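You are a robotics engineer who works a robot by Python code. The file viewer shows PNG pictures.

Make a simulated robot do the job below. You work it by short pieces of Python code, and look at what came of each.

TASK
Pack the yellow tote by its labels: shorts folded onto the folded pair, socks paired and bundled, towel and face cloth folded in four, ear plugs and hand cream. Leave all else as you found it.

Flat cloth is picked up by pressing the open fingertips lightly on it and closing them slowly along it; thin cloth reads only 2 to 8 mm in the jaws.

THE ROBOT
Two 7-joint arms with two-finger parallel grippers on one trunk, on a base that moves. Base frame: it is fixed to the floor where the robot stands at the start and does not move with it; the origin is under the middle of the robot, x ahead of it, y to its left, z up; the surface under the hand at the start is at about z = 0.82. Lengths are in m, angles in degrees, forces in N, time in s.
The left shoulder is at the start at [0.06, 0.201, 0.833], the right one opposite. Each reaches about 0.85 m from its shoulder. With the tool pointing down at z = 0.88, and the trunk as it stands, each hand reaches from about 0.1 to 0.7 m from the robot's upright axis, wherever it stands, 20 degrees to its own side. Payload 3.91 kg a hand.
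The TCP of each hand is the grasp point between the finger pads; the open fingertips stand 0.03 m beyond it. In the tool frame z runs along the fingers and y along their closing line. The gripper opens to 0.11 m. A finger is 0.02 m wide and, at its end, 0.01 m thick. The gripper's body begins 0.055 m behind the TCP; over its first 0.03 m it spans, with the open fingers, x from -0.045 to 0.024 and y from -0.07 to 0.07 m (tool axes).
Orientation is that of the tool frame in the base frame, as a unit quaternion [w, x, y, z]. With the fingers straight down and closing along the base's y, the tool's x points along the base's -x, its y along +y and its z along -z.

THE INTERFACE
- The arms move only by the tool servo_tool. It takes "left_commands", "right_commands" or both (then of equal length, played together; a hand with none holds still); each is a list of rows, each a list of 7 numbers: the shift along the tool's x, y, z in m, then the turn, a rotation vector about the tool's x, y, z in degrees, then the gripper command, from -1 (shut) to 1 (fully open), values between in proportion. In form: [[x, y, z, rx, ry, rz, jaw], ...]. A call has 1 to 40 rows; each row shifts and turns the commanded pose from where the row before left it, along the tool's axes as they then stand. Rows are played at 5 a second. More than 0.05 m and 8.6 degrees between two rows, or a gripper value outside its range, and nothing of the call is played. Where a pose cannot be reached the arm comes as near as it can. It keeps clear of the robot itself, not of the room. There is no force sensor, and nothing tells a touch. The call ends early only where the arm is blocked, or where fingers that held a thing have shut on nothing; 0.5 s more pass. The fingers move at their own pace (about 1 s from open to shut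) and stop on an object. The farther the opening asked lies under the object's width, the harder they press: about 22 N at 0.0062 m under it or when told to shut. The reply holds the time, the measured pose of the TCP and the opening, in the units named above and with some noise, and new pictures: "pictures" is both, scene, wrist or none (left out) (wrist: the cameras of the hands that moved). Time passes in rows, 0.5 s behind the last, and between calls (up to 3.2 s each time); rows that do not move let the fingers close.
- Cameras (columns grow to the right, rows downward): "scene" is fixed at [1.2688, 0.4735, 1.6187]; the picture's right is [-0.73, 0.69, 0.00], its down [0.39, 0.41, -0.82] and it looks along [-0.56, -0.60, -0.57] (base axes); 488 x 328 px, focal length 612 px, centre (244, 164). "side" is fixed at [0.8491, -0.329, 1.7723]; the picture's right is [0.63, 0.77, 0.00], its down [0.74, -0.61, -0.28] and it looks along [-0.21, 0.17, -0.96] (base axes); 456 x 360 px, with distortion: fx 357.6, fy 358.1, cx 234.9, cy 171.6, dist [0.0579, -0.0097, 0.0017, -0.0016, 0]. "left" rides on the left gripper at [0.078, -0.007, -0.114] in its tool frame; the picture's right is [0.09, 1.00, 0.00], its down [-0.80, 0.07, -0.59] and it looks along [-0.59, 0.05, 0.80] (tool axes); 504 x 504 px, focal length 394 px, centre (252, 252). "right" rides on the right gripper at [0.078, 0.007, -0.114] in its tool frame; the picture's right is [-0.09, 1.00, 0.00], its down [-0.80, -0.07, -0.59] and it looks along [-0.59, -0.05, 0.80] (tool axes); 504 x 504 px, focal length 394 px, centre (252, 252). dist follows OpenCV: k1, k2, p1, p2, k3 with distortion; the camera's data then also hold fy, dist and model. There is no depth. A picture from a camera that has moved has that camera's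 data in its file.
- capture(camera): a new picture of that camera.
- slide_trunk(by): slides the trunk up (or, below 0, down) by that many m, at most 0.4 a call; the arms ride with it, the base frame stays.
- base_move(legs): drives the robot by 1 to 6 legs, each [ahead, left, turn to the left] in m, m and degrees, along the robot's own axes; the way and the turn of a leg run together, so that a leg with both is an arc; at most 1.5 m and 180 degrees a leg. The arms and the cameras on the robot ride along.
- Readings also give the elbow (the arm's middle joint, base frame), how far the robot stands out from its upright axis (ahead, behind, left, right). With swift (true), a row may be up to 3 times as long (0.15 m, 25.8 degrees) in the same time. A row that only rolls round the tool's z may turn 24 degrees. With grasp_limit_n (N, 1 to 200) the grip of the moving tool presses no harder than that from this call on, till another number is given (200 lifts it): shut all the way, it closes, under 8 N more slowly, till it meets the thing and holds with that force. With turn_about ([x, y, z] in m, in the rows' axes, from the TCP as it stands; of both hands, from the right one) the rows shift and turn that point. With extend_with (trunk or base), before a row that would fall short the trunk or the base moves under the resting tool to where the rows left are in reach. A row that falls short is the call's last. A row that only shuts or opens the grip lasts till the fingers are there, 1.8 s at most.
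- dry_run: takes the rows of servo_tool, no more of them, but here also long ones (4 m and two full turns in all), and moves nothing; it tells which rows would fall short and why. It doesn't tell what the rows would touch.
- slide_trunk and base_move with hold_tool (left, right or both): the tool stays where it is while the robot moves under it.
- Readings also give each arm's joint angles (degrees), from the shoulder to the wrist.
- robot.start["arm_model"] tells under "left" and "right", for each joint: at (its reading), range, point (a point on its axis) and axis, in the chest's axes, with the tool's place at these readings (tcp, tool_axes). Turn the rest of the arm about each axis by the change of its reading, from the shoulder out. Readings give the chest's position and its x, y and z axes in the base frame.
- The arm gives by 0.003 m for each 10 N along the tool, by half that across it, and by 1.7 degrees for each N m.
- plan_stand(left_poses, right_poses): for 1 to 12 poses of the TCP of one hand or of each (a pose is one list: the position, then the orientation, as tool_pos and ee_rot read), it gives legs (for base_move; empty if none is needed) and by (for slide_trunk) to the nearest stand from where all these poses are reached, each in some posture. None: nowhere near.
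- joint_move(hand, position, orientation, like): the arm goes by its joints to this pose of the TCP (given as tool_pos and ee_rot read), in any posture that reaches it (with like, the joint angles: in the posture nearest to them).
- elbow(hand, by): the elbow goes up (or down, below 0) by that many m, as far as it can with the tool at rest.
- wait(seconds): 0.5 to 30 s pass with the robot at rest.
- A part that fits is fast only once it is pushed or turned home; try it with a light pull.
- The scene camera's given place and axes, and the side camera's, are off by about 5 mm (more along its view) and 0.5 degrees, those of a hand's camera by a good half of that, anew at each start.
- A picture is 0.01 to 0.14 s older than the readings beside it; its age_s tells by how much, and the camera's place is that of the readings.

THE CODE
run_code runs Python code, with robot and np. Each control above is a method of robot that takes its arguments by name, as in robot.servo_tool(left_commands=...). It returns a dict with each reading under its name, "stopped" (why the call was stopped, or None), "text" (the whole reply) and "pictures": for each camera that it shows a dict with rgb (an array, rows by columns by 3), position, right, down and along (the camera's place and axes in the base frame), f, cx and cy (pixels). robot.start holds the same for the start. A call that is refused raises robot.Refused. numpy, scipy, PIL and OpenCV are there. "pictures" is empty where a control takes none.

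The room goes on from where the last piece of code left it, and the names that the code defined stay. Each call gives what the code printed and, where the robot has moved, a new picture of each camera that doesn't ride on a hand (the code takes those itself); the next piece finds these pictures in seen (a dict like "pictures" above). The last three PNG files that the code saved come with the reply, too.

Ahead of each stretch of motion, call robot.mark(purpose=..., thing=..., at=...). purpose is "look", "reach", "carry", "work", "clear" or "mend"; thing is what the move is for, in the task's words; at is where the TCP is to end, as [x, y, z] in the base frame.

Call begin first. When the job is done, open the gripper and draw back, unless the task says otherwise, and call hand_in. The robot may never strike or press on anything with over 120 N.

Request:
begin()

```text
The code runs in /workdir/runs/start0.
clock: 0.0
left_tool_pos: [0.4435, 0.0432, 1.0655]
left_ee_rot: [0.0, 0.0, 1.0, 0.0]
left_grip_width: 0.11
left_joint angles: [-38.9, 32.4, -2.1, 44.2, -16.3, 114.8, 31.6]
left_elbow: [0.201, 0.193, 1.14]
right_tool_pos: [0.3801, -0.4064, 0.9913]
right_ee_rot: [-0.001, 0.0, 1.0, 0.001]
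right_grip_width: 0.11
right_joint angles: [1.4, 3.9, -11.5, 72.1, -19.0, 98.9, -16.6]
right_elbow: [0.083, -0.318, 1.149]
trunk travel left (down, up): [-0.277, 0.313]
robot x, y, heading: [-0.0008, -0.0019, 0.1]
stands out: [0.5, 0.29, 0.3, 0.48]
chest position: [0.0013, -0.0007, 0.8325]
chest axes: [[1.0, 0.0, -0.0015], [0.0, 1.0, 0.0008], [0.0015, -0.0008, 1.0]]
at 0 s; pictures: scene, side
```

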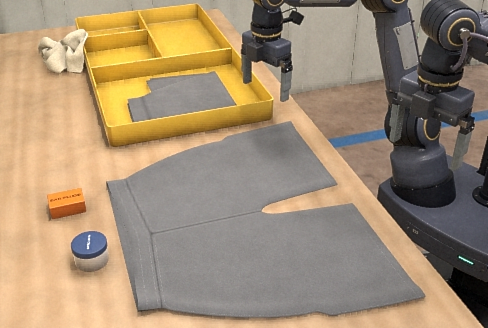

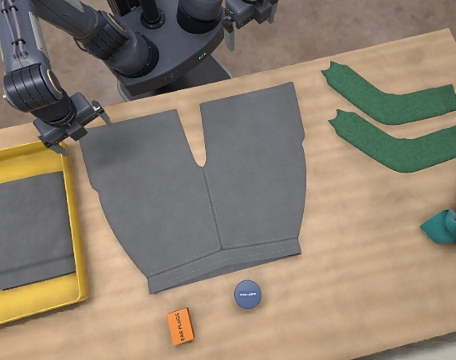

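```python
from PIL import Image
import cv2, json
print(robot.start.keys())
for k,v in robot.start.items():
    if k not in('pictures','text'): print(k,v)
P={}
for c in ['scene','side','left','right']:
    r=robot.capture(camera=c)
    p=r['pictures'][c]; P[c]=p
    print(c,{k:v for k,v in p.items() if k!='rgb'})
def save(p,name,s=2):
    im=Image.fromarray(p['rgb'] if isinstance(p,dict) else p)
    im=im.resize((int(im.width*s),int(im.height*s)),Image.LANCZOS); im.save(name)
save(P['left'],'l.png');save(P['right'],'r.png');save(P['scene'],'s.png',3)
```

```text
dict_keys(['stopped', 'text', 'clock', 'left_tool_pos', 'left_ee_rot', 'left_grip_width', 'left_joint angles', 'left_elbow', 'right_tool_pos', 'right_ee_rot', 'right_grip_width', 'right_joint angles', 'right_elbow', 'trunk travel left (down, up)', 'robot x, y, heading', 'stands out', 'chest position', 'chest axes', 'pictures', 'arm_model'])
stopped None
clock 0.0
left_tool_pos [0.4435, 0.0432, 1.0655]
left_ee_rot [0.0, 0.0, 1.0, 0.0]
left_grip_width 0.11
left_joint angles [-38.9, 32.4, -2.1, 44.2, -16.3, 114.8, 31.6]
left_elbow [0.201, 0.193, 1.14]
right_tool_pos [0.3801, -0.4064, 0.9913]
right_ee_rot [-0.001, 0.0, 1.0, 0.001]
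right_grip_width 0.11
right_joint angles [1.4, 3.9, -11.5, 72.1, -19.0, 98.9, -16.6]
right_elbow [0.083, -0.318, 1.149]
trunk travel left (down, up) [-0.277, 0.313]
robot x, y, heading [-0.0008, -0.0019, 0.1]
stands out [0.5, 0.29, 0.3, 0.48]
chest position [0.0013, -0.0007, 0.8325]
chest axes [[1.0, 0.0, -0.0015], [0.0, 1.0, 0.0008], [0.0015, -0.0008, 1.0]]
arm_model {'left': {'at': [-38.94, 32.36, -2.11, 44.19, -16.34, 114.85, 31.63], 'range': [[-129.0, 129.0], [-84.0, 118.0], [-147.0, 147.0], [2.0, 152.0], [-164.0, 164.0], [-115.0, 115.0], [-172.0, 172.0]], 'point': [[0.059, 0.1468, -0.151], [0.0587, 0.2021, 0.0001], [0.1008, 0.1995, 0.0924], [0.1989, 0.1934, 0.3076], [0.276, 0.146, 0.3498], [0.4397, 0.0452, 0.4396], [0.4399, 0.0451, 0.3696]], 'axis': [[-0.0014, 0.3437, 0.9391], [0.629, 0.7304, -0.2663], [-0.4148, 0.0256, -0.9095], [0.6044, 0.755, -0.2544], [-0.7716, 0.4751, -0.423], [0.5242, 0.8516, 0.0005], [-0.0029, 0.0012, 1.0]], 'slides': [False, False, False, False, False, False, False], 'tcp': [0.4403, 0.045, 0.2346], 'tool_axes': [[-1.0, -0.0003, -0.0029], [-0.0003, 1.0, -0.0012], [0.0029, -0.0012, -1.0]]}, 'right': {'at': [1.4, 3.94, -11.46, 72.14, -18.97, 98.89, -16.63], 'range': [[-129.0, 129.0], [-84.0, 118.0], [-147.0, 147.0], [2.0, 152.0], [-164.0, 164.0], [-115.0, 115.0], [-172.0, 172.0]], 'point': [[0.059, -0.1457, -0.1508], [0.0587, -0.2007, 0.0005], [0.0655, -0.2355, 0.0955], [0.0815, -0.3166, 0.3172], [0.176, -0.3448, 0.3328], [0.3768, -0.4047, 0.3659], [0.3769, -0.4047, 0.2959]], 'axis': [[0.0014, 0.3421, -0.9397], [0.0238, 0.9394, 0.3421], [0.0673, -0.3429, 0.937], [0.2215, 0.9208, 0.3211], [0.9466, -0.2821, 0.1561], [0.2857, 0.9583, -0.0001], [0.0015, -0.0005, -1.0]], 'slides': [False, False, False, False, False, False, False], 'tcp': [0.3771, -0.4048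, 0.1609], 'tool_axes': [[-1.0, -0.0006, -0.0015], [-0.0006, 1.0, -0.0005], [0.0015, -0.0005, -1.0]]}}
scene {'position': array([1.2688, 0.4735, 1.6187]), 'right': array([-0.7282,  0.6854,  0.    ]), 'down': array([ 0.3896,  0.4139, -0.8227]), 'along': array([-0.5639, -0.5991, -0.5684]), 'f': 612.1, 'cx': 244.0, 'cy': 164.0, 'age_s': 0.041}
side {'position': array([ 0.8491, -0.329 ,  1.7723]), 'right': array([0.6321, 0.7749, 0.    ]), 'down': array([ 0.7446, -0.6074, -0.2767]), 'along': array([-0.2144,  0.1749, -0.961 ]), 'f': 357.6, 'cx': 234.9, 'cy': 171.6, 'fy': 358.1, 'dist': array([ 0.0579, -0.0097,  0.0017, -0.0016,  0.    ]), 'model': 'radial', 'age_s': 0.044}
left {'position': array([0.3654, 0.0363, 1.1788]), 'right': array([-8.98e-02,  9.96e-01,  4.00e-04]), 'down': array([0.8006, 0.072 , 0.5949]), 'along': array([ 0.5924,  0.0537, -0.8038]), 'f': 393.7, 'cx': 252.0, 'cy': 252.0, 'age_s': 0.025}
right {'position': array([ 0.3027, -0.3993,  1.1043]), 'right': array([0.0858, 0.9963, 0.0011]), 'down': array([ 0.8017, -0.0696,  0.5938]), 'along': array([ 0.5917, -0.0501, -0.8047]), 'f': 393.7, 'cx': 252.0, 'cy': 252.0, 'age_s': 0.044}
at 0 s; pictures: l.png, r.png, s.png
```

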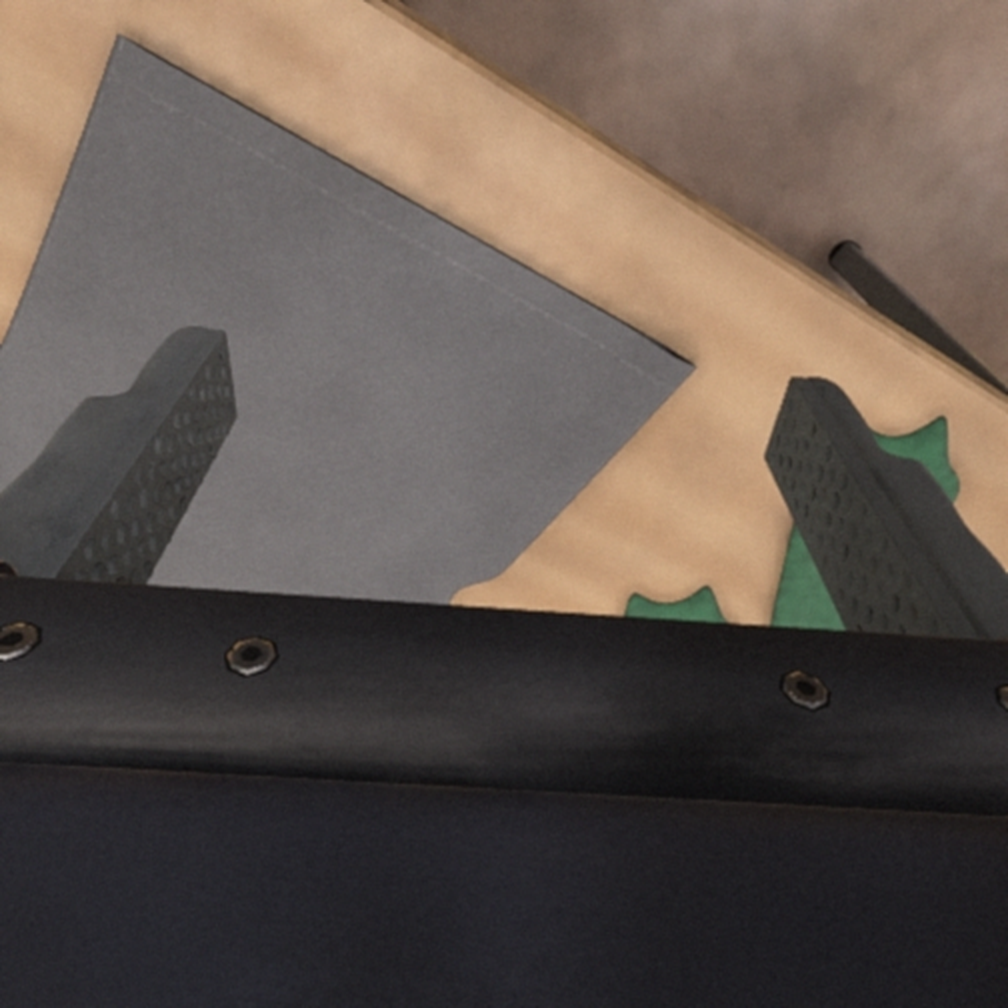

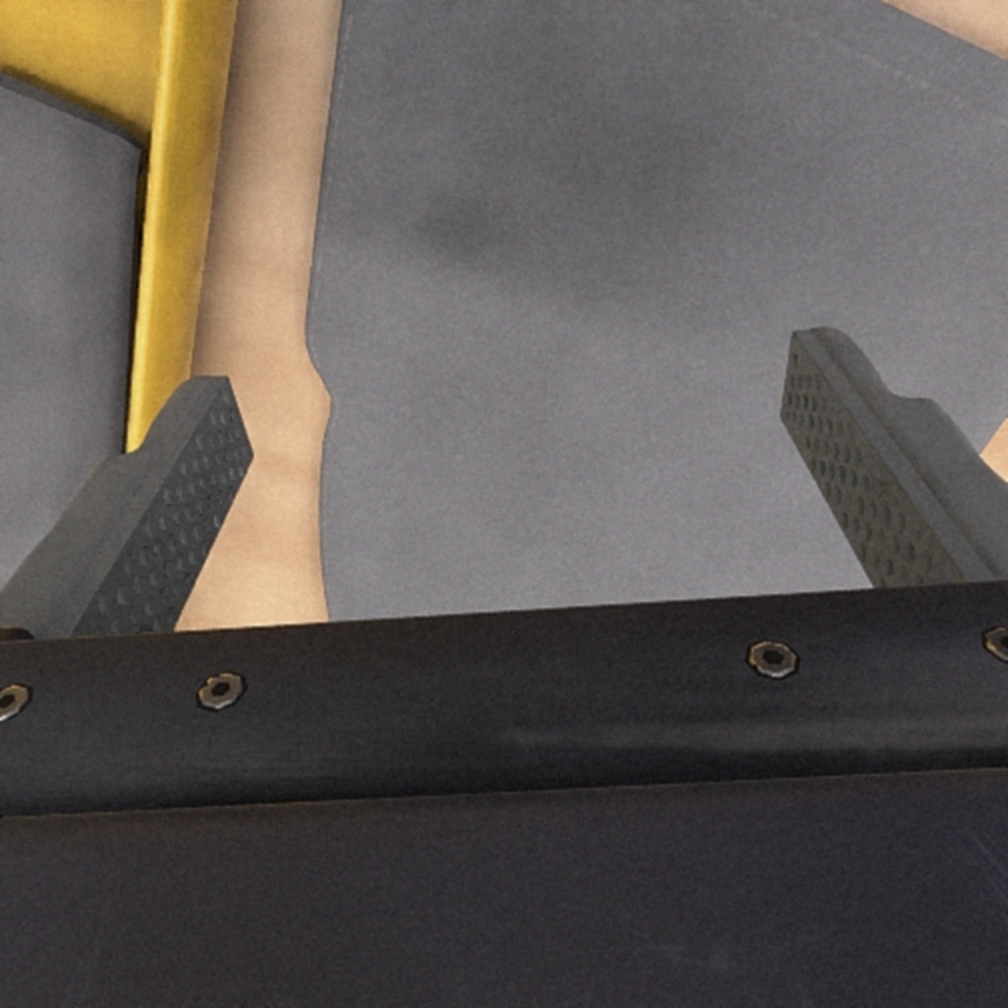

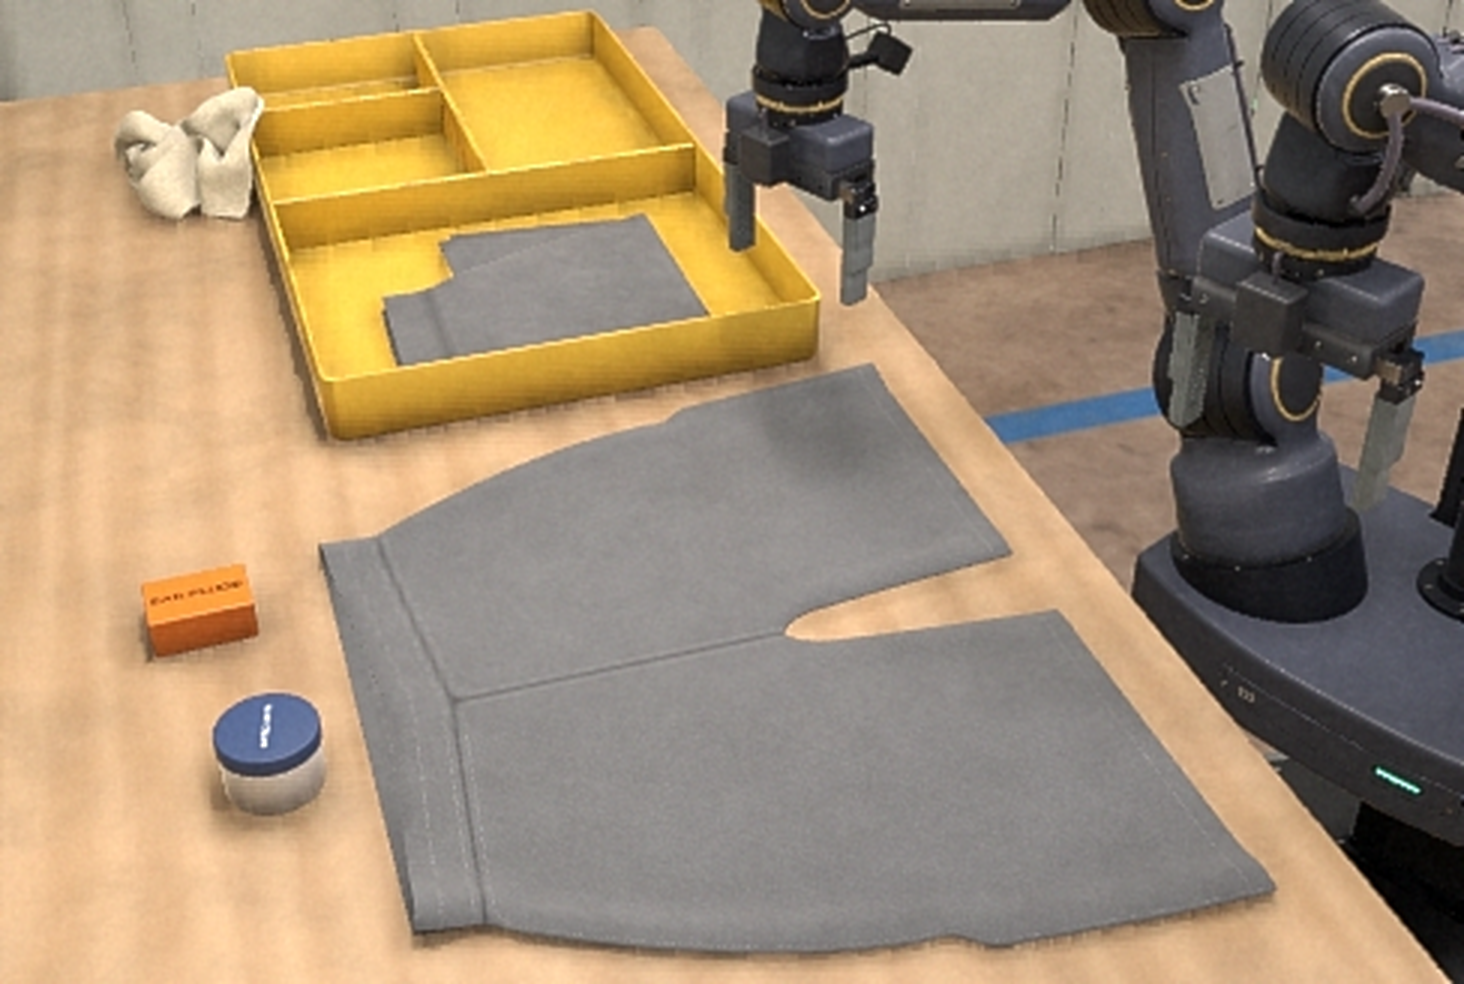

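```python
from scipy.spatial.transform import Rotation as R
from PIL import ImageDraw
def proj(p,X):
    X=np.atleast_2d(np.array(X,float))
    d=X-np.array(p['position'])
    z=d@np.array(p['along']); x=d@np.array(p['right'])/z; y=d@np.array(p['down'])/z
    if p.get('dist') is not None:
        k1,k2,p1,p2,k3=p['dist']; r2=x*x+y*y
        f=1+k1*r2+k2*r2*r2+k3*r2**3
        x,y=x*f+2*p1*x*y+p2*(r2+2*x*x), y*f+p1*(r2+2*y*y)+2*p2*x*y
    u=p['f']*x+p['cx']; v=p.get('fy',p['f'])*y+p['cy']
    u=np.where(z>0,u,-1e4)
    return np.stack([u,v],-1)
def ray(p,u,v):
    x=(u-p['cx'])/p['f']; y=(v-p['cy'])/p.get('fy',p['f'])
    if p.get('dist') is not None:
        K=np.array([[p['f'],0,p['cx']],[0,p['fy'],p['cy']],[0,0,1]])
        x,y=cv2.undistortPoints(np.array([[[u,v]]],float),K,np.array(p['dist']))[0,0]
    return np.array(p['along'])+x*np.array(p['right'])+y*np.array(p['down'])
def bp(p,u,v,z=0.82):
    d=ray(p,u,v); o=np.array(p['position']); return o+d*(z-o[2])/d[2]
def tri(obs):
    A=np.zeros((3,3));b=np.zeros(3)
    for p,u,v in obs:
        d=ray(p,u,v); d/=np.linalg.norm(d); M=np.eye(3)-np.outer(d,d); A+=M; b+=M@np.array(p['position'])
    X=np.linalg.solve(A,b)
    return X,[np.round(proj(p,X)[0]-[u,v],1) for p,u,v in obs]
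def ortho(p,x0,x1,y0,y1,z=0.82,res=0.002,grid=0.1,name=None):
    # up = +x, left = +y
    xs=np.arange(x1,x0,-res); ys=np.arange(y1,y0,-res)
    X,Y=np.meshgrid(xs,ys,indexing='ij')
    uv=proj(p,np.stack([X.ravel(),Y.ravel(),np.full(X.size,z)],1)).reshape(X.shape+(2,)).astype(np.float32)
    im=cv2.remap(p['rgb'],uv[...,0]-0.5,uv[...,1]-0.5,cv2.INTER_CUBIC)
    im=Image.fromarray(im); d=ImageDraw.Draw(im,'RGBA')
    if grid:
        for x in np.arange(np.ceil(x0/grid)*grid,x1,grid):
            r=(x1-x)/res; d.line([(0,r),(im.width,r)],fill=(0,255,255,70)); d.text((2,r),'%.2f'%x,fill=(255,0,0,255))
        for y in np.arange(np.ceil(y0/grid)*grid,y1,grid):
            c=(y1-y)/res; d.line([(c,0),(c,im.height)],fill=(0,255,255,70)); d.text((c+2,2),'%.2f'%y,fill=(255,0,0,255))
    if name: im.save(name)
    return im
ortho(P['scene'],-0.5,1.3,-1.7,0.5,name='o1.png')
ortho(P['side'],-0.1,1.4,-1.0,0.9,res=0.0016,name='o2.png')
save(P['side'],'s.png',3)
```

```text
at 0 s; pictures: o1.png, o2.png, s.png
```

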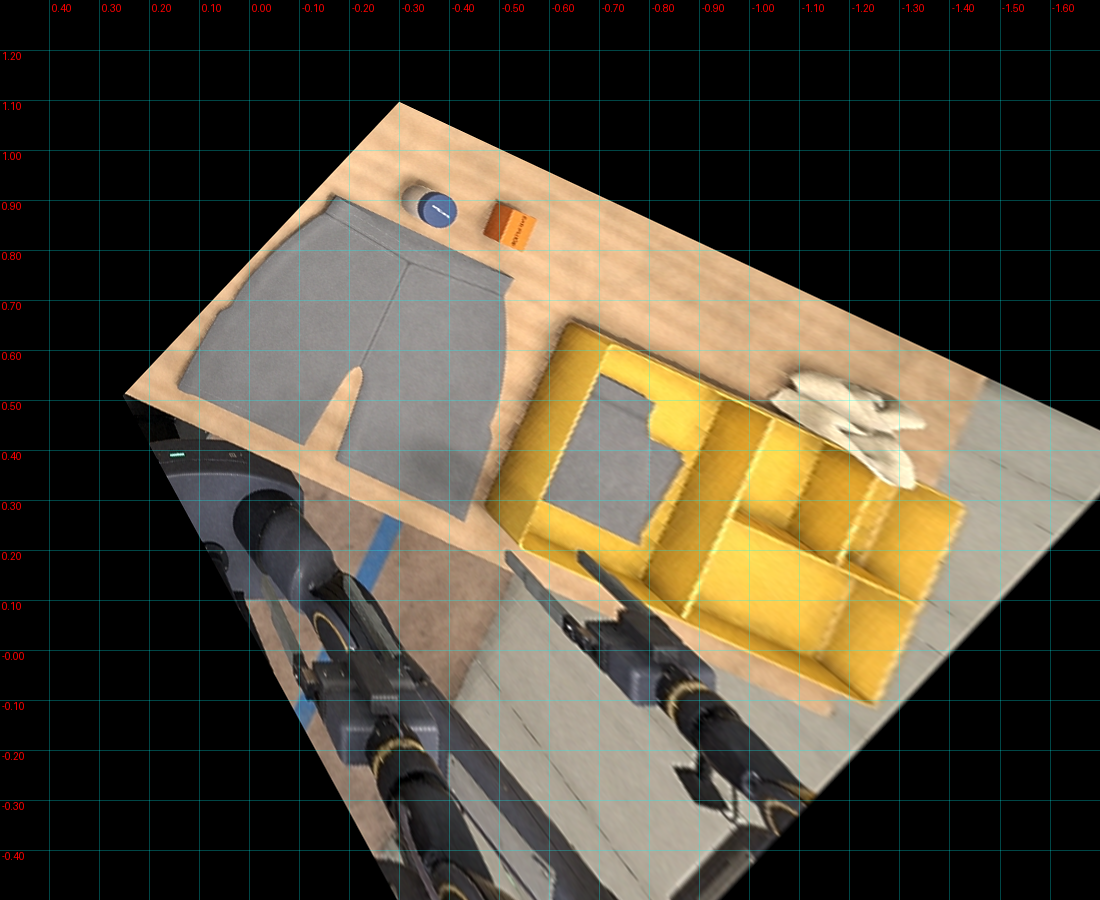

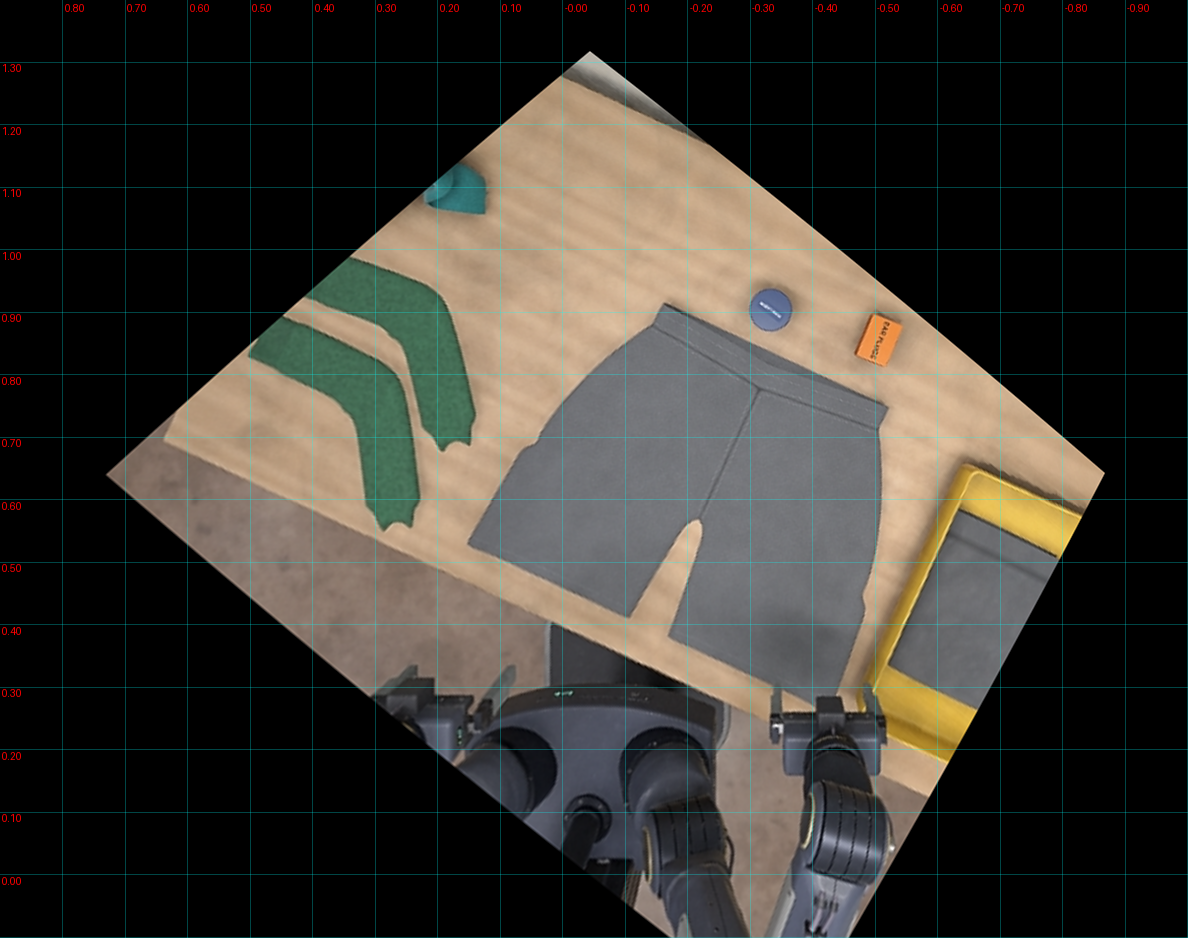

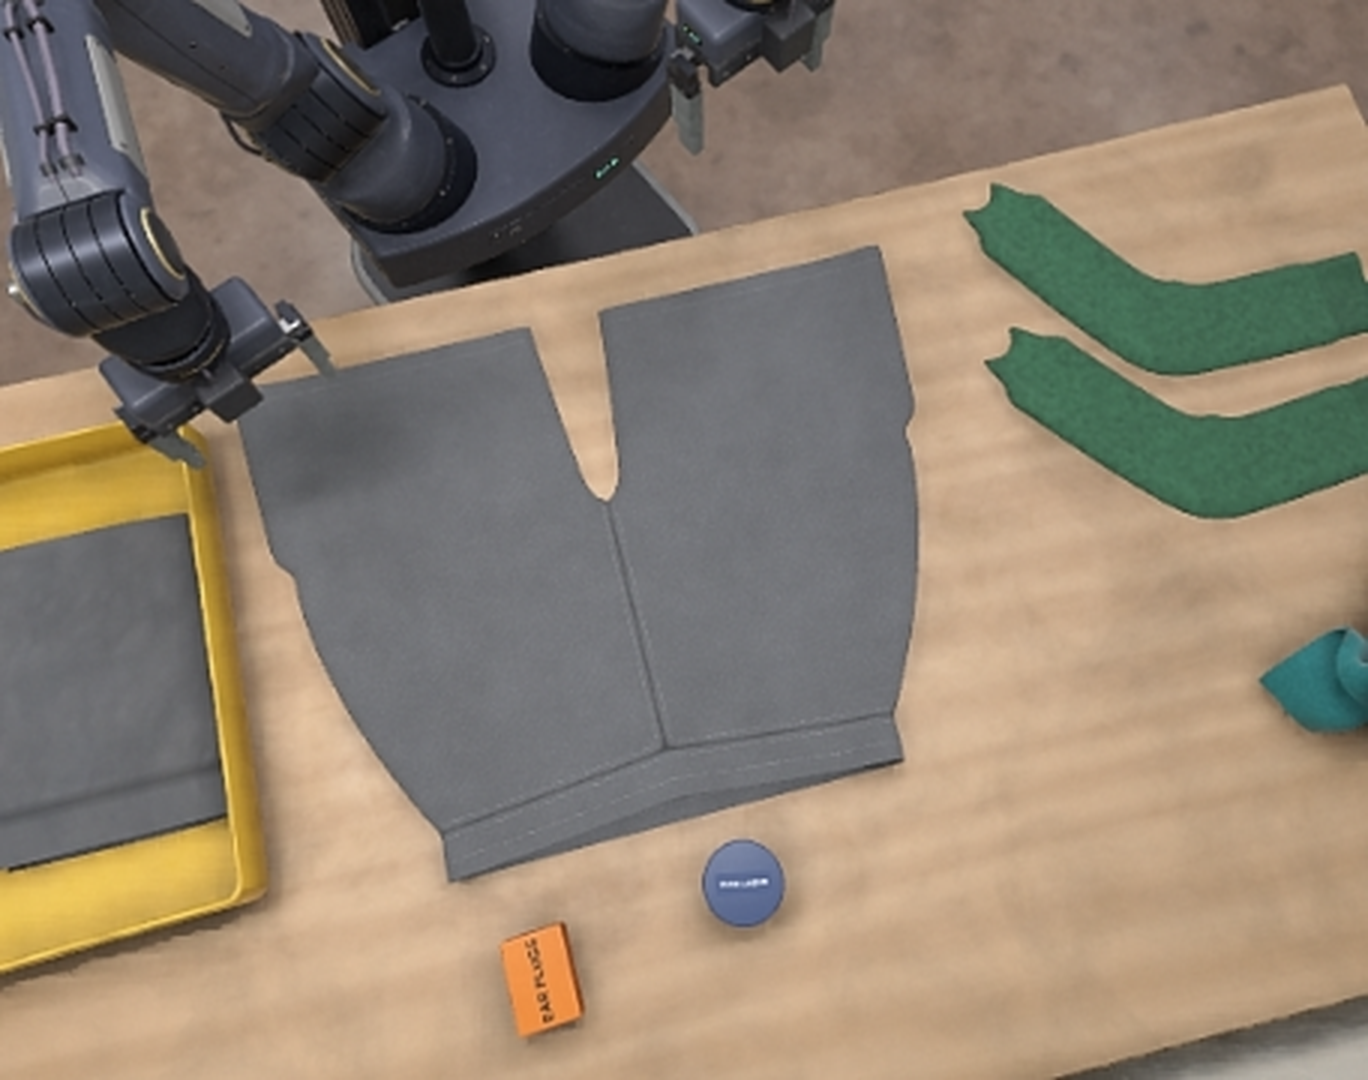

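```python
def avg(cam,n=6):
    ps=[robot.capture(camera=cam)['pictures'][cam] for i in range(n)]
    p=dict(ps[-1]); p['rgb']=np.mean([q['rgb'].astype(float) for q in ps],0).round().astype(np.uint8)
    for k in('position','right','down','along'): p[k]=np.mean([q[k] for q in ps],0)
    return p
P0={c:avg(c) for c in ['scene','side','left','right']}
pts={'hemL_out':[(P0['scene'],1276/3,888/3),(P0['side'],878/3,246/3),(P0['left'],694/2,366/2)],
'hemL_in':[(P0['scene'],1057/3,609/3),(P0['side'],599/3,312/3),(P0['left'],120/2,35/2)],
'hemR_in':[(P0['scene'],1012/3,553/3),(P0['side'],529/3,327/3)],
'waistL':[(P0['scene'],414/3,933/3),(P0['side'],903/3,762/3)],
'waistR':[(P0['scene'],320/3,545/3),(P0['side'],449/3,881/3)],
'crotch':[(P0['scene'],785/3,632/3),(P0['side'],606/3,501/3)],
'cream':[(P0['scene'],267/3,727/3),(P0['side'],743/3,884/3)],
'plugs':[(P0['scene'],196/3,592/3),(P0['side'],540/3,982/3)],
'toteFarL':[(P0['scene'],328/3,379/3),(P0['side'],240/3,896/3)],
}
for k,o in pts.items(): print(k,*tri(o))
e1=bp(P0['side'],1345/3,86/3); e2=bp(P0['side'],0,385/3); print(e1,e2,np.degrees(np.arctan2(e1[0]-e2[0],e1[1]-e2[1])))
e1=bp(P0['scene'],1450/3,980/3); e2=bp(P0['scene'],662/3,28/3); print(e1,e2,np.degrees(np.arctan2(e1[0]-e2[0],e1[1]-e2[1])))
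print('leg',bp(P0['left'],421,126,0))
def crop(p,u0,v0,u1,v1,s=4,name='c.png',gam=1):
    a=p['rgb'][v0:v1,u0:u1]
    if gam!=1: a=(255*(a/255.)**gam).astype(np.uint8)
    im=Image.fromarray(a); im=im.resize((int(im.width*s),int(im.height*s)),Image.LANCZOS); im.save(name); return im
crop(P0['scene'],20,0,290,160,5,'c1.png')
crop(P0['scene'],340,100,488,328,5,'c2.png',0.6)
crop(P0['side'],60,0,300,130,5,'c3.png',0.6)
```

```text
hemL_out [0.53231501 0.14744526 0.82773612] [array([-0.7,  0.1]), array([-0.6,  0.1]), array([2.2, 0.6])]
hemL_in [ 0.41383174 -0.10666401  0.82419972] [array([-0.9, -0.6]), array([-0.1, -0.1]), array([ 3. , -0.2])]
hemR_in [ 0.38420523 -0.16866161  0.82305364] [array([ 0.2, -0.1]), array([0. , 0.1])]
waistL [ 0.91485378 -0.16420173  0.8293111 ] [array([-0.5,  0.1]), array([-0.1, -0.4])]
waistR [ 0.74771461 -0.51925572  0.82546208] [array([-0.2,  0. ]), array([-0. , -0.2])]
crotch [ 0.56861453 -0.21805316  0.82205859] [array([-0.3,  0.1]), array([-0. , -0.2])]
cream [ 0.90115273 -0.33229531  0.86504595] [array([-0.7,  0.1]), array([-0.1, -0.6])]
plugs [ 0.85581565 -0.50157607  0.84942711] [array([-0.7,  0. ]), array([-0.1, -0.7])]
toteFarL [ 0.65803223 -0.63742316  0.8773484 ] [array([-0.8,  0.1]), array([-0. , -0.8])]
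[0.69694485 0.6369686  0.82      ] [ 0.1230881  -0.58486435  0.82      ] 25.157977010815195
[0.51266373 0.24911108 0.82      ] [-0.13707434 -1.14334171  0.82      ] 25.01441880028458
leg [0.7183542  0.57967634 0.        ]
at 0 s; pictures: c1.png, c2.png, c3.png
```

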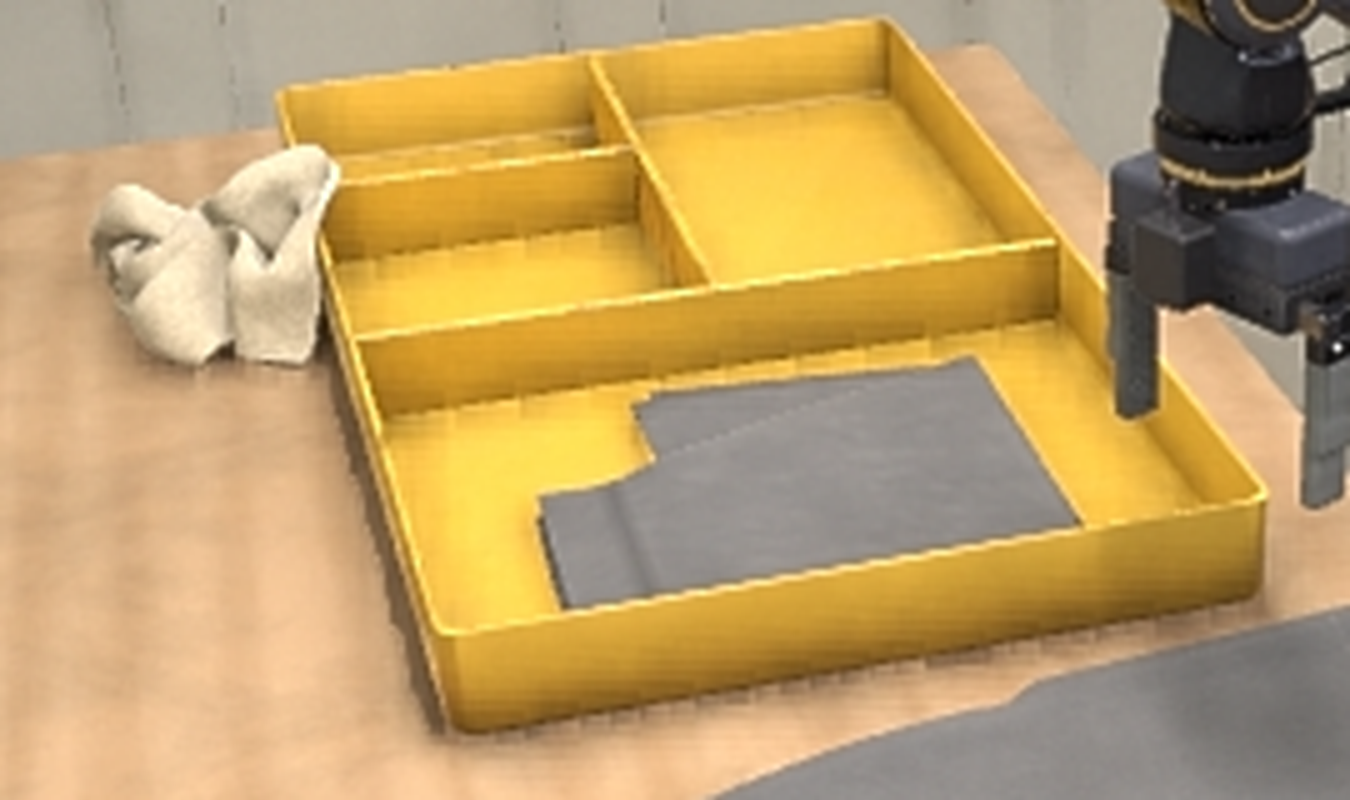

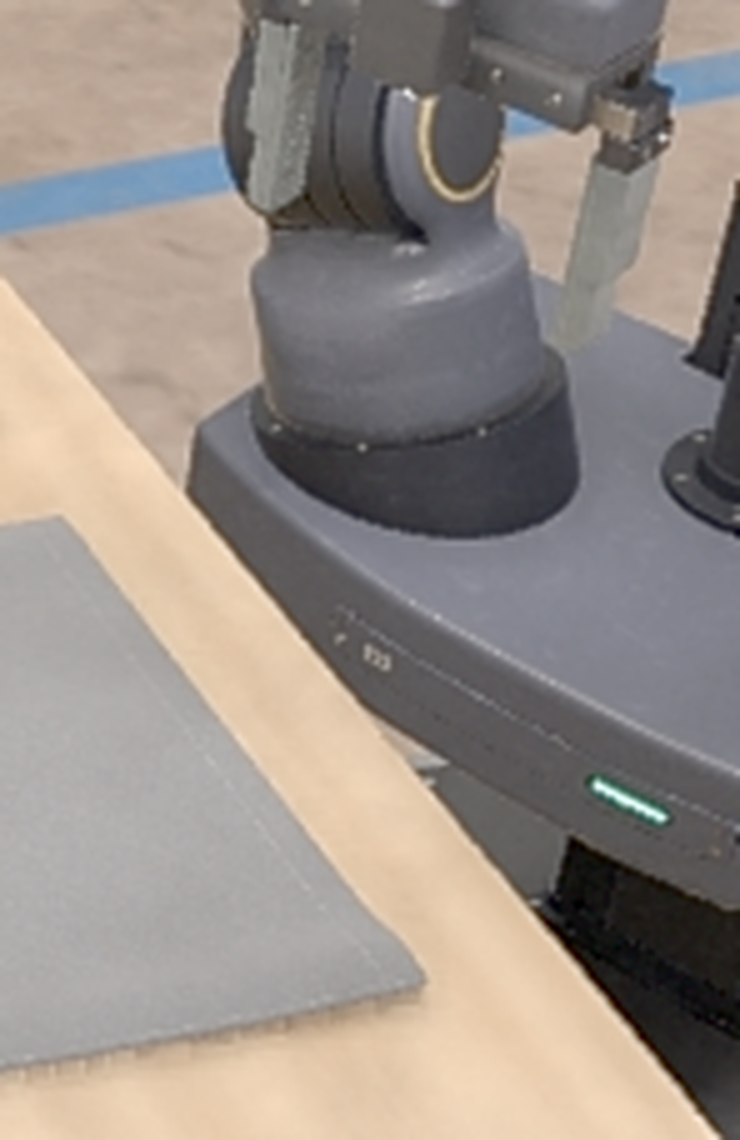

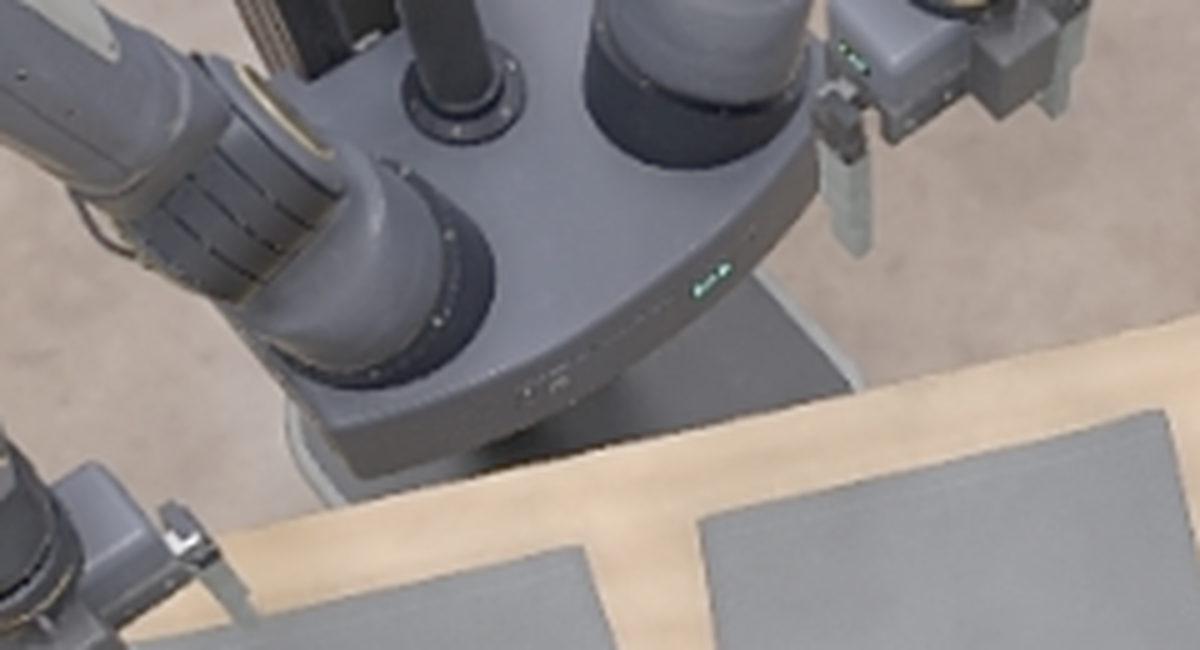

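```python
TH=np.radians(-25.08)
RT=R.from_euler('z',TH).as_matrix()   # table->base
def W(a,b=None,z=None):
    v=np.array(a,float) if b is None else np.array([a,b,z],float)
    return v@RT.T
def T(x): return np.array(x,float)@RT
np.set_printoptions(precision=4,suppress=True,linewidth=150)
def bt(p,u,v,z=0.822): return T(bp(p,u,v,z))
def ort(p,a0,a1,b0,b1,z=0.822,res=0.001,grid=0.05,name=None,gam=1,marks=[]):
    xs=np.arange(a1,a0,-res); ys=np.arange(b1,b0,-res)
    X,Y=np.meshgrid(xs,ys,indexing='ij')
    uv=proj(p,W(np.stack([X.ravel(),Y.ravel(),np.full(X.size,z)],1))).reshape(X.shape+(2,)).astype(np.float32)
    im=cv2.remap(p['rgb'],uv[...,0]-0.5,uv[...,1]-0.5,cv2.INTER_CUBIC)
    if gam!=1: im=(255*(im/255.)**gam).astype(np.uint8)
    im=Image.fromarray(im); d=ImageDraw.Draw(im,'RGBA')
    if grid:
        for x in np.arange(np.ceil(a0/grid)*grid,a1,grid):
            r=(a1-x)/res; d.line([(0,r),(im.width,r)],fill=(0,255,255,50)); d.text((2,r),'%.2f'%x,fill=(255,0,0,255))
        for y in np.arange(np.ceil(b0/grid)*grid,b1,grid):
            c=(b1-y)/res; d.line([(c,0),(c,im.height)],fill=(0,255,255,50)); d.text((c+2,2),'%.2f'%y,fill=(255,0,0,255))
    for m in marks:
        r=(a1-m[0])/res;c=(b1-m[1])/res; d.ellipse([c-3,r-3,c+3,r+3],outline=(255,0,255,255))
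    if name: im.save(name)
    return im
ort(P0['side'],0.3,1.2,-0.6,0.9,res=0.0011,name='o1.png')
ort(P0['scene'],0.3,1.2,-1.15,-0.1,z=0.877,res=0.001,name='o2.png')
ort(P0['scene'],0.3,1.2,-1.15,0.4,z=0.83,res=0.0011,name='o3.png')
for k,o in pts.items(): print(k,T(tri(o)[0]))
print('LED',tri([(P0['scene'],340+630/5,100+800/5),(P0['side'],60+712/5,281/5)]))
print('corner',tri([(P0['scene'],340+197/5,100+428/5),(P0['side'],60+332/5,428/5)]))
print('corner low',tri([(P0['scene'],340+188/5,100+490/5),(P0['side'],60+360/5,478/5)]))
print('pole',tri([(P0['scene'],340+745/5,100+480/5),(P0['side'],60+464/5,90/5)]))
```

```text
hemL_out [0.4196 0.3592 0.8277]
hemL_in [0.42   0.0788 0.8242]
hemR_in [0.4195 0.0101 0.8231]
waistL [0.8982 0.2391 0.8293]
waistR [ 0.8973 -0.1534  0.8255]
crotch [0.6074 0.0435 0.8221]
cream [0.957 0.081 0.865]
plugs [ 0.9877 -0.0915  0.8494]
toteFarL [ 0.8662 -0.2984  0.8773]
LED (array([0.1767, 0.0661, 0.6244]), [array([-0.3,  0.2]), array([-0. , -0.2])])
corner (array([ 0.1262, -0.2214,  0.6595]), [array([ 0.2, -0.1]), array([0. , 0.2])])
corner low (array([ 0.1377, -0.2209,  0.6204]), [array([-2.3,  1.2]), array([-0.3, -2. ])])
pole (array([-0.0263,  0.0047,  0.6727]), [array([ 0.7, -0.5]), array([0.1, 0.7])])
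at 0 s; pictures: o1.png, o2.png, o3.png
```

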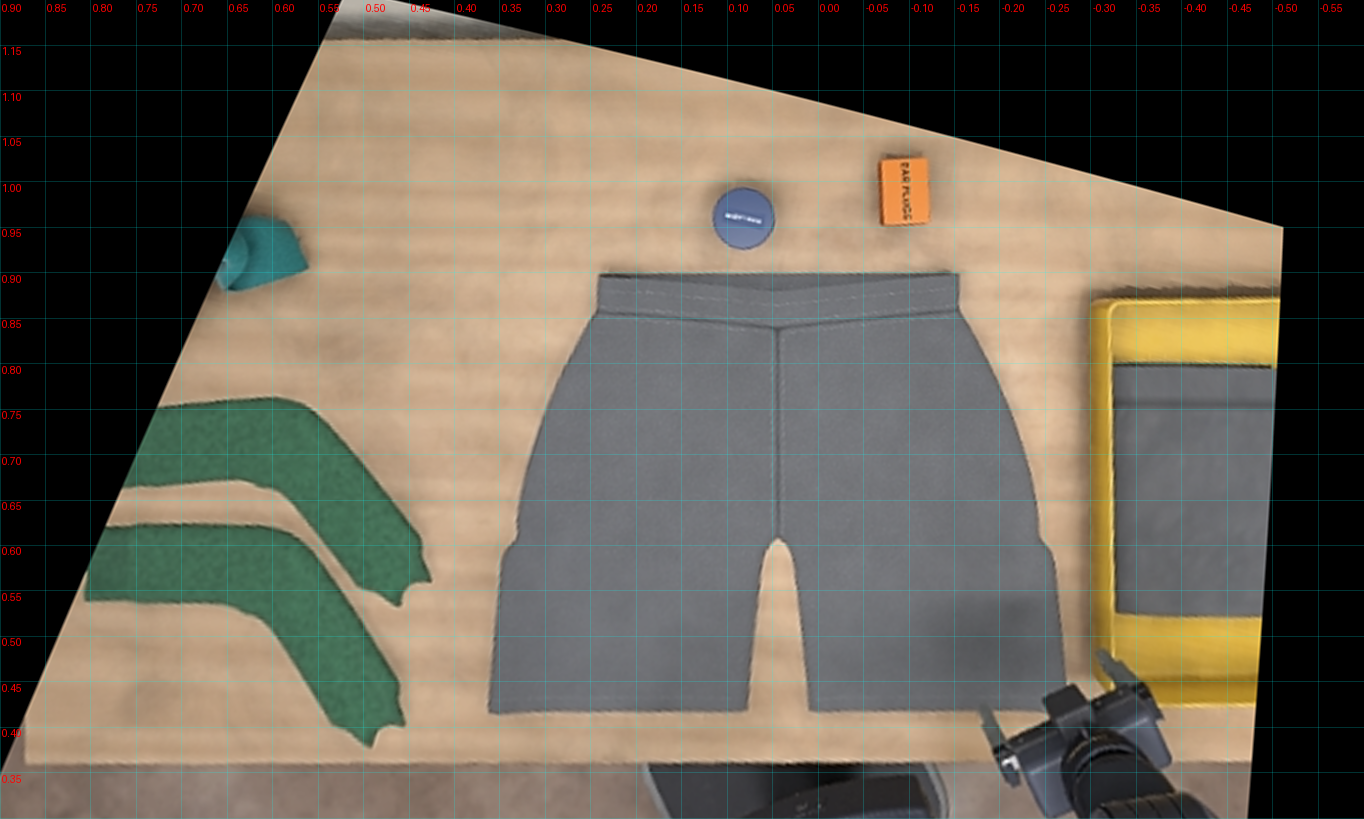

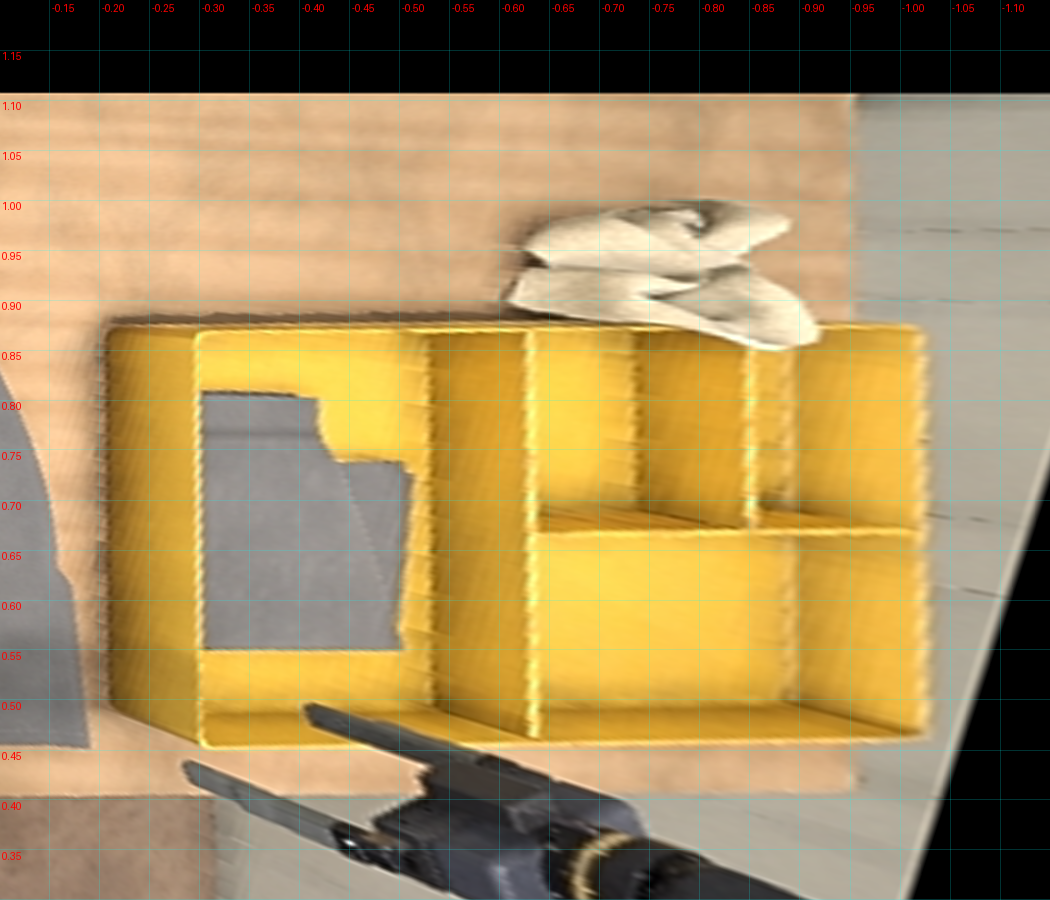

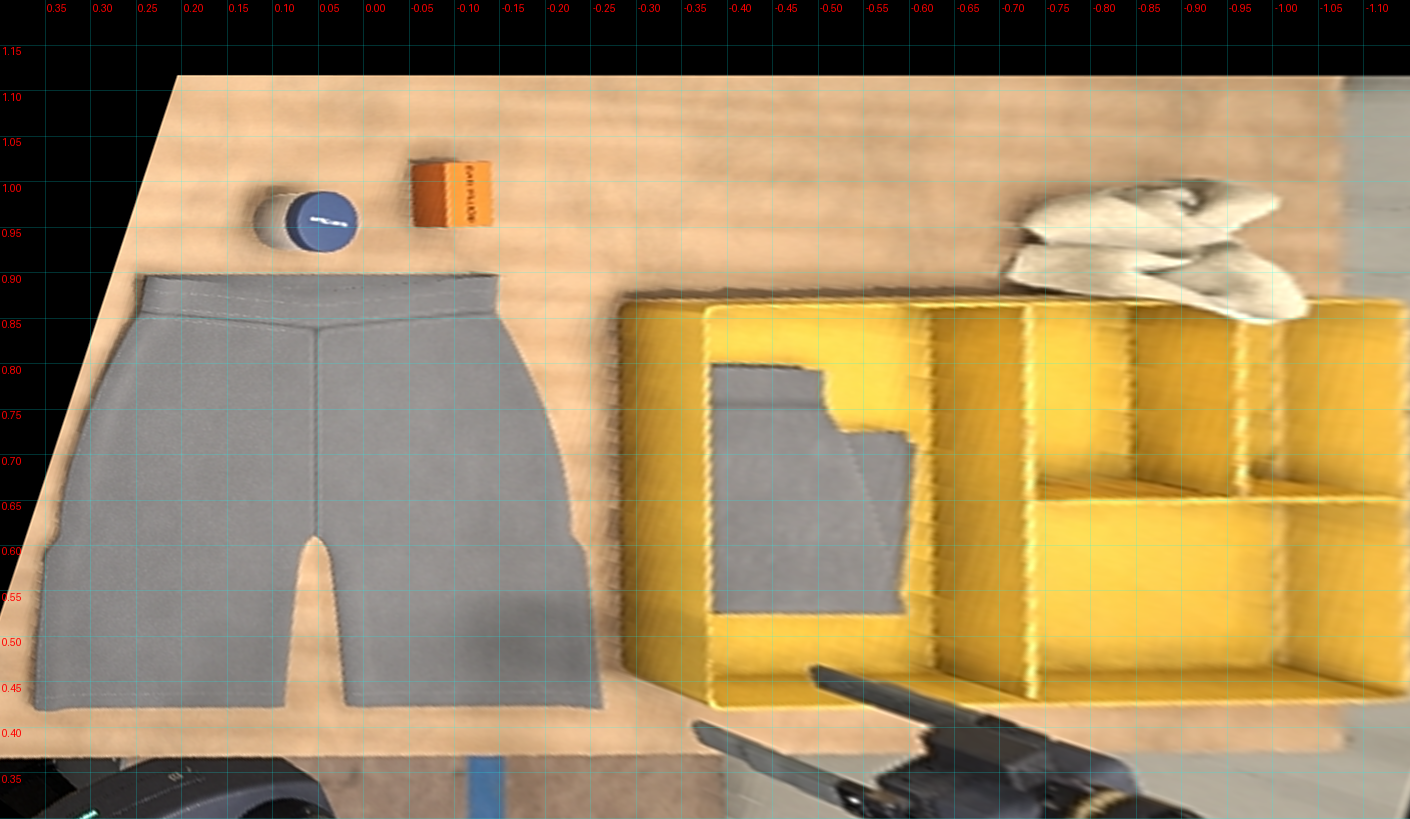

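```python
r=robot.capture(camera='left'); print(r.keys()); print(r['text'])
AM=robot.start['arm_model']
from scipy.optimize import least_squares
def fk(h,q):
    m=AM[h]; Rm=np.eye(3); t=np.zeros(3); pts=[]
    for i in range(7):
        p=np.array(m['point'][i]); ax=np.array(m['axis'][i]); ax=ax/np.linalg.norm(ax)
        pts.append(Rm@p+t)
        Ri=R.from_rotvec(ax*np.radians(q[i]-m['at'][i])).as_matrix()
        t=t+Rm@(p-Ri@p); Rm=Rm@Ri
    pts.append(Rm@np.array(m['tcp'])+t)
    return np.array(pts), Rm@np.array(m['tool_axes']).T
R0=np.diag([-1.,1,-1])
def ori(yaw=0,tilt=0,lean=0):
    # table frame. tilt: fingers tip towards the hand's front; lean: fingers tip towards the hand's left; yaw about vertical
    return R.from_euler('z',yaw,degrees=True).as_matrix()@R.from_euler('x',lean,degrees=True).as_matrix()@R.from_euler('y',-tilt,degrees=True).as_matrix()@R0
print(ori(0,30,0)[:,2],ori(0,0,30)[:,2])
def chestT(stand):
    a,b,hd,dz=stand
    return np.array([a,b,0.8325+dz]),R.from_euler('z',hd,degrees=True).as_matrix()
def ik(h,stand,p,Rt,q0=None,wq=0.0005):
    c,Rc=chestT(stand); pl=Rc.T@(np.array(p)-c); Rl=Rc.T@Rt
    rg=np.array(AM[h]['range'])
    if q0 is None: q0=np.array([0,30,0,70,0,70,0.])
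    q0=np.clip(q0,rg[:,0]+2,rg[:,1]-2)
    def f(q):
        P_,Rm=fk(h,q)
        return np.r_[(P_[-1]-pl)*10,R.from_matrix(Rm.T@Rl).as_rotvec()*2,wq*(q-q0)]
    s=least_squares(f,q0,bounds=(rg[:,0]+1,rg[:,1]-1))
    P_,Rm=fk(h,s.x)
    return s.x,P_@Rc.T+c,np.linalg.norm(P_[-1]-pl),np.degrees(np.linalg.norm(R.from_matrix(Rm.T@Rl).as_rotvec()))
def segd(a,b,c,d):
    s=np.linspace(0,1,15)[:,None]; A=a+(b-a)*s; B=c+(d-c)*s
    return np.min(np.linalg.norm(A[:,None]-B[None],axis=2))
def armgap(PL,PR):
    segs=[(0,1,.07),(1,3,.06),(3,5,.055),(5,7,.055)]
    return min(segd(PL[i],PL[j],PR[k],PR[l])-r1-r2 for i,j,r1 in segs for k,l,r2 in segs)
def test(stand,L,Rr):
    out=[]
    for h,x in(('left',L),('right',Rr)):
        q,P_,e,er=ik(h,stand,*x); out.append(P_)
        print('  ',h,np.round(q),'err %.3f %.1f'%(e,er),'elbow',P_[3].round(2),'ext %.3f'%np.linalg.norm(P_[5]-P_[1]))
    print('   gap %.3f'%armgap(*out))
for st in [(0.18,0.28,0,0.3),(0.16,0.25,-15,0.3),(0.18,0.1,0,0.3)]:
    print(st,'start'); test(st,([0.845,0.21,0.85],ori(0,25)),([0.48,0.31,0.85],ori(0,0)))
    st2=(st[0],st[1]-(0.3 if st[1]>0.15 else 0),st[2],st[3])
    print(st2,'end'); test(st2,([0.845,-0.125,0.86],ori(0,25)),([0.48,-0.23,0.86],ori(0,0,35)))
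```

```text
dict_keys(['stopped', 'text', 'taken', 'pictures'])
taken
[ 0.5    0.    -0.866] [ 0.     0.5   -0.866]
(0.18, 0.28, 0, 0.3) start
   left [-32.  87. -23.  48. -11.  34.  38.] err 0.000 0.0 elbow [0.52 0.32 1.21] ext 0.595
   right [-55.  64. -19. 116.  12.  15.  33.] err 0.000 0.0 elbow [0.41 0.27 1.36] ext 0.343
   gap -0.053
(0.18, -0.019999999999999962, 0, 0.3) end
   left [-34.  90. -21.  41. -13.  40.  41.] err 0.000 0.0 elbow [0.52 0.01 1.2 ] ext 0.610
   right [ 49.  44.  19. 127.  -2.  19. -33.] err 0.000 0.0 elbow [ 0.39 -0.47  1.3 ] ext 0.292
   gap 0.153
(0.16, 0.25, -15, 0.3) start
   left [-21.  76. -31.  66.  -4.  23.  31.] err 0.000 0.0 elbow [0.54 0.27 1.25] ext 0.545
   right [-62.  71. -13.  99.   2.  27.  39.] err 0.000 0.0 elbow [0.37 0.22 1.33] ext 0.422
   gap -0.046
(0.16, -0.04999999999999999, -15, 0.3) end
   left [-23.  77. -30.  62.  -6.  27.  36.] err 0.000 0.0 elbow [ 0.54 -0.04  1.25] ext 0.559
   right [ 21.  54.  16. 116.  -2.  22. -21.] err 0.000 0.0 elbow [ 0.37 -0.48  1.29] ext 0.344
   gap 0.153
(0.18, 0.1, 0, 0.3) start
   left [-19.  73. -23.  69.  -6.  19.  17.] err 0.000 0.0 elbow [0.54 0.24 1.26] ext 0.537
   right [-65.  77. -13.  84.   4.  37.  56.] err 0.000 0.0 elbow [0.38 0.15 1.31] ext 0.483
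   gap -0.070
(0.18, 0.1, 0, 0.3) end
   left [-36. 109. -17.   3. -17.  58.  45.] err 0.016 4.0 elbow [0.5  0.09 1.09] ext 0.650
   right [ 54.  40.   8. 113.   8.  39. -54.] err 0.000 0.0 elbow [ 0.36 -0.35  1.32] ext 0.361
   gap 0.153
at 0 s; pictures: none, as the robot has not moved
```

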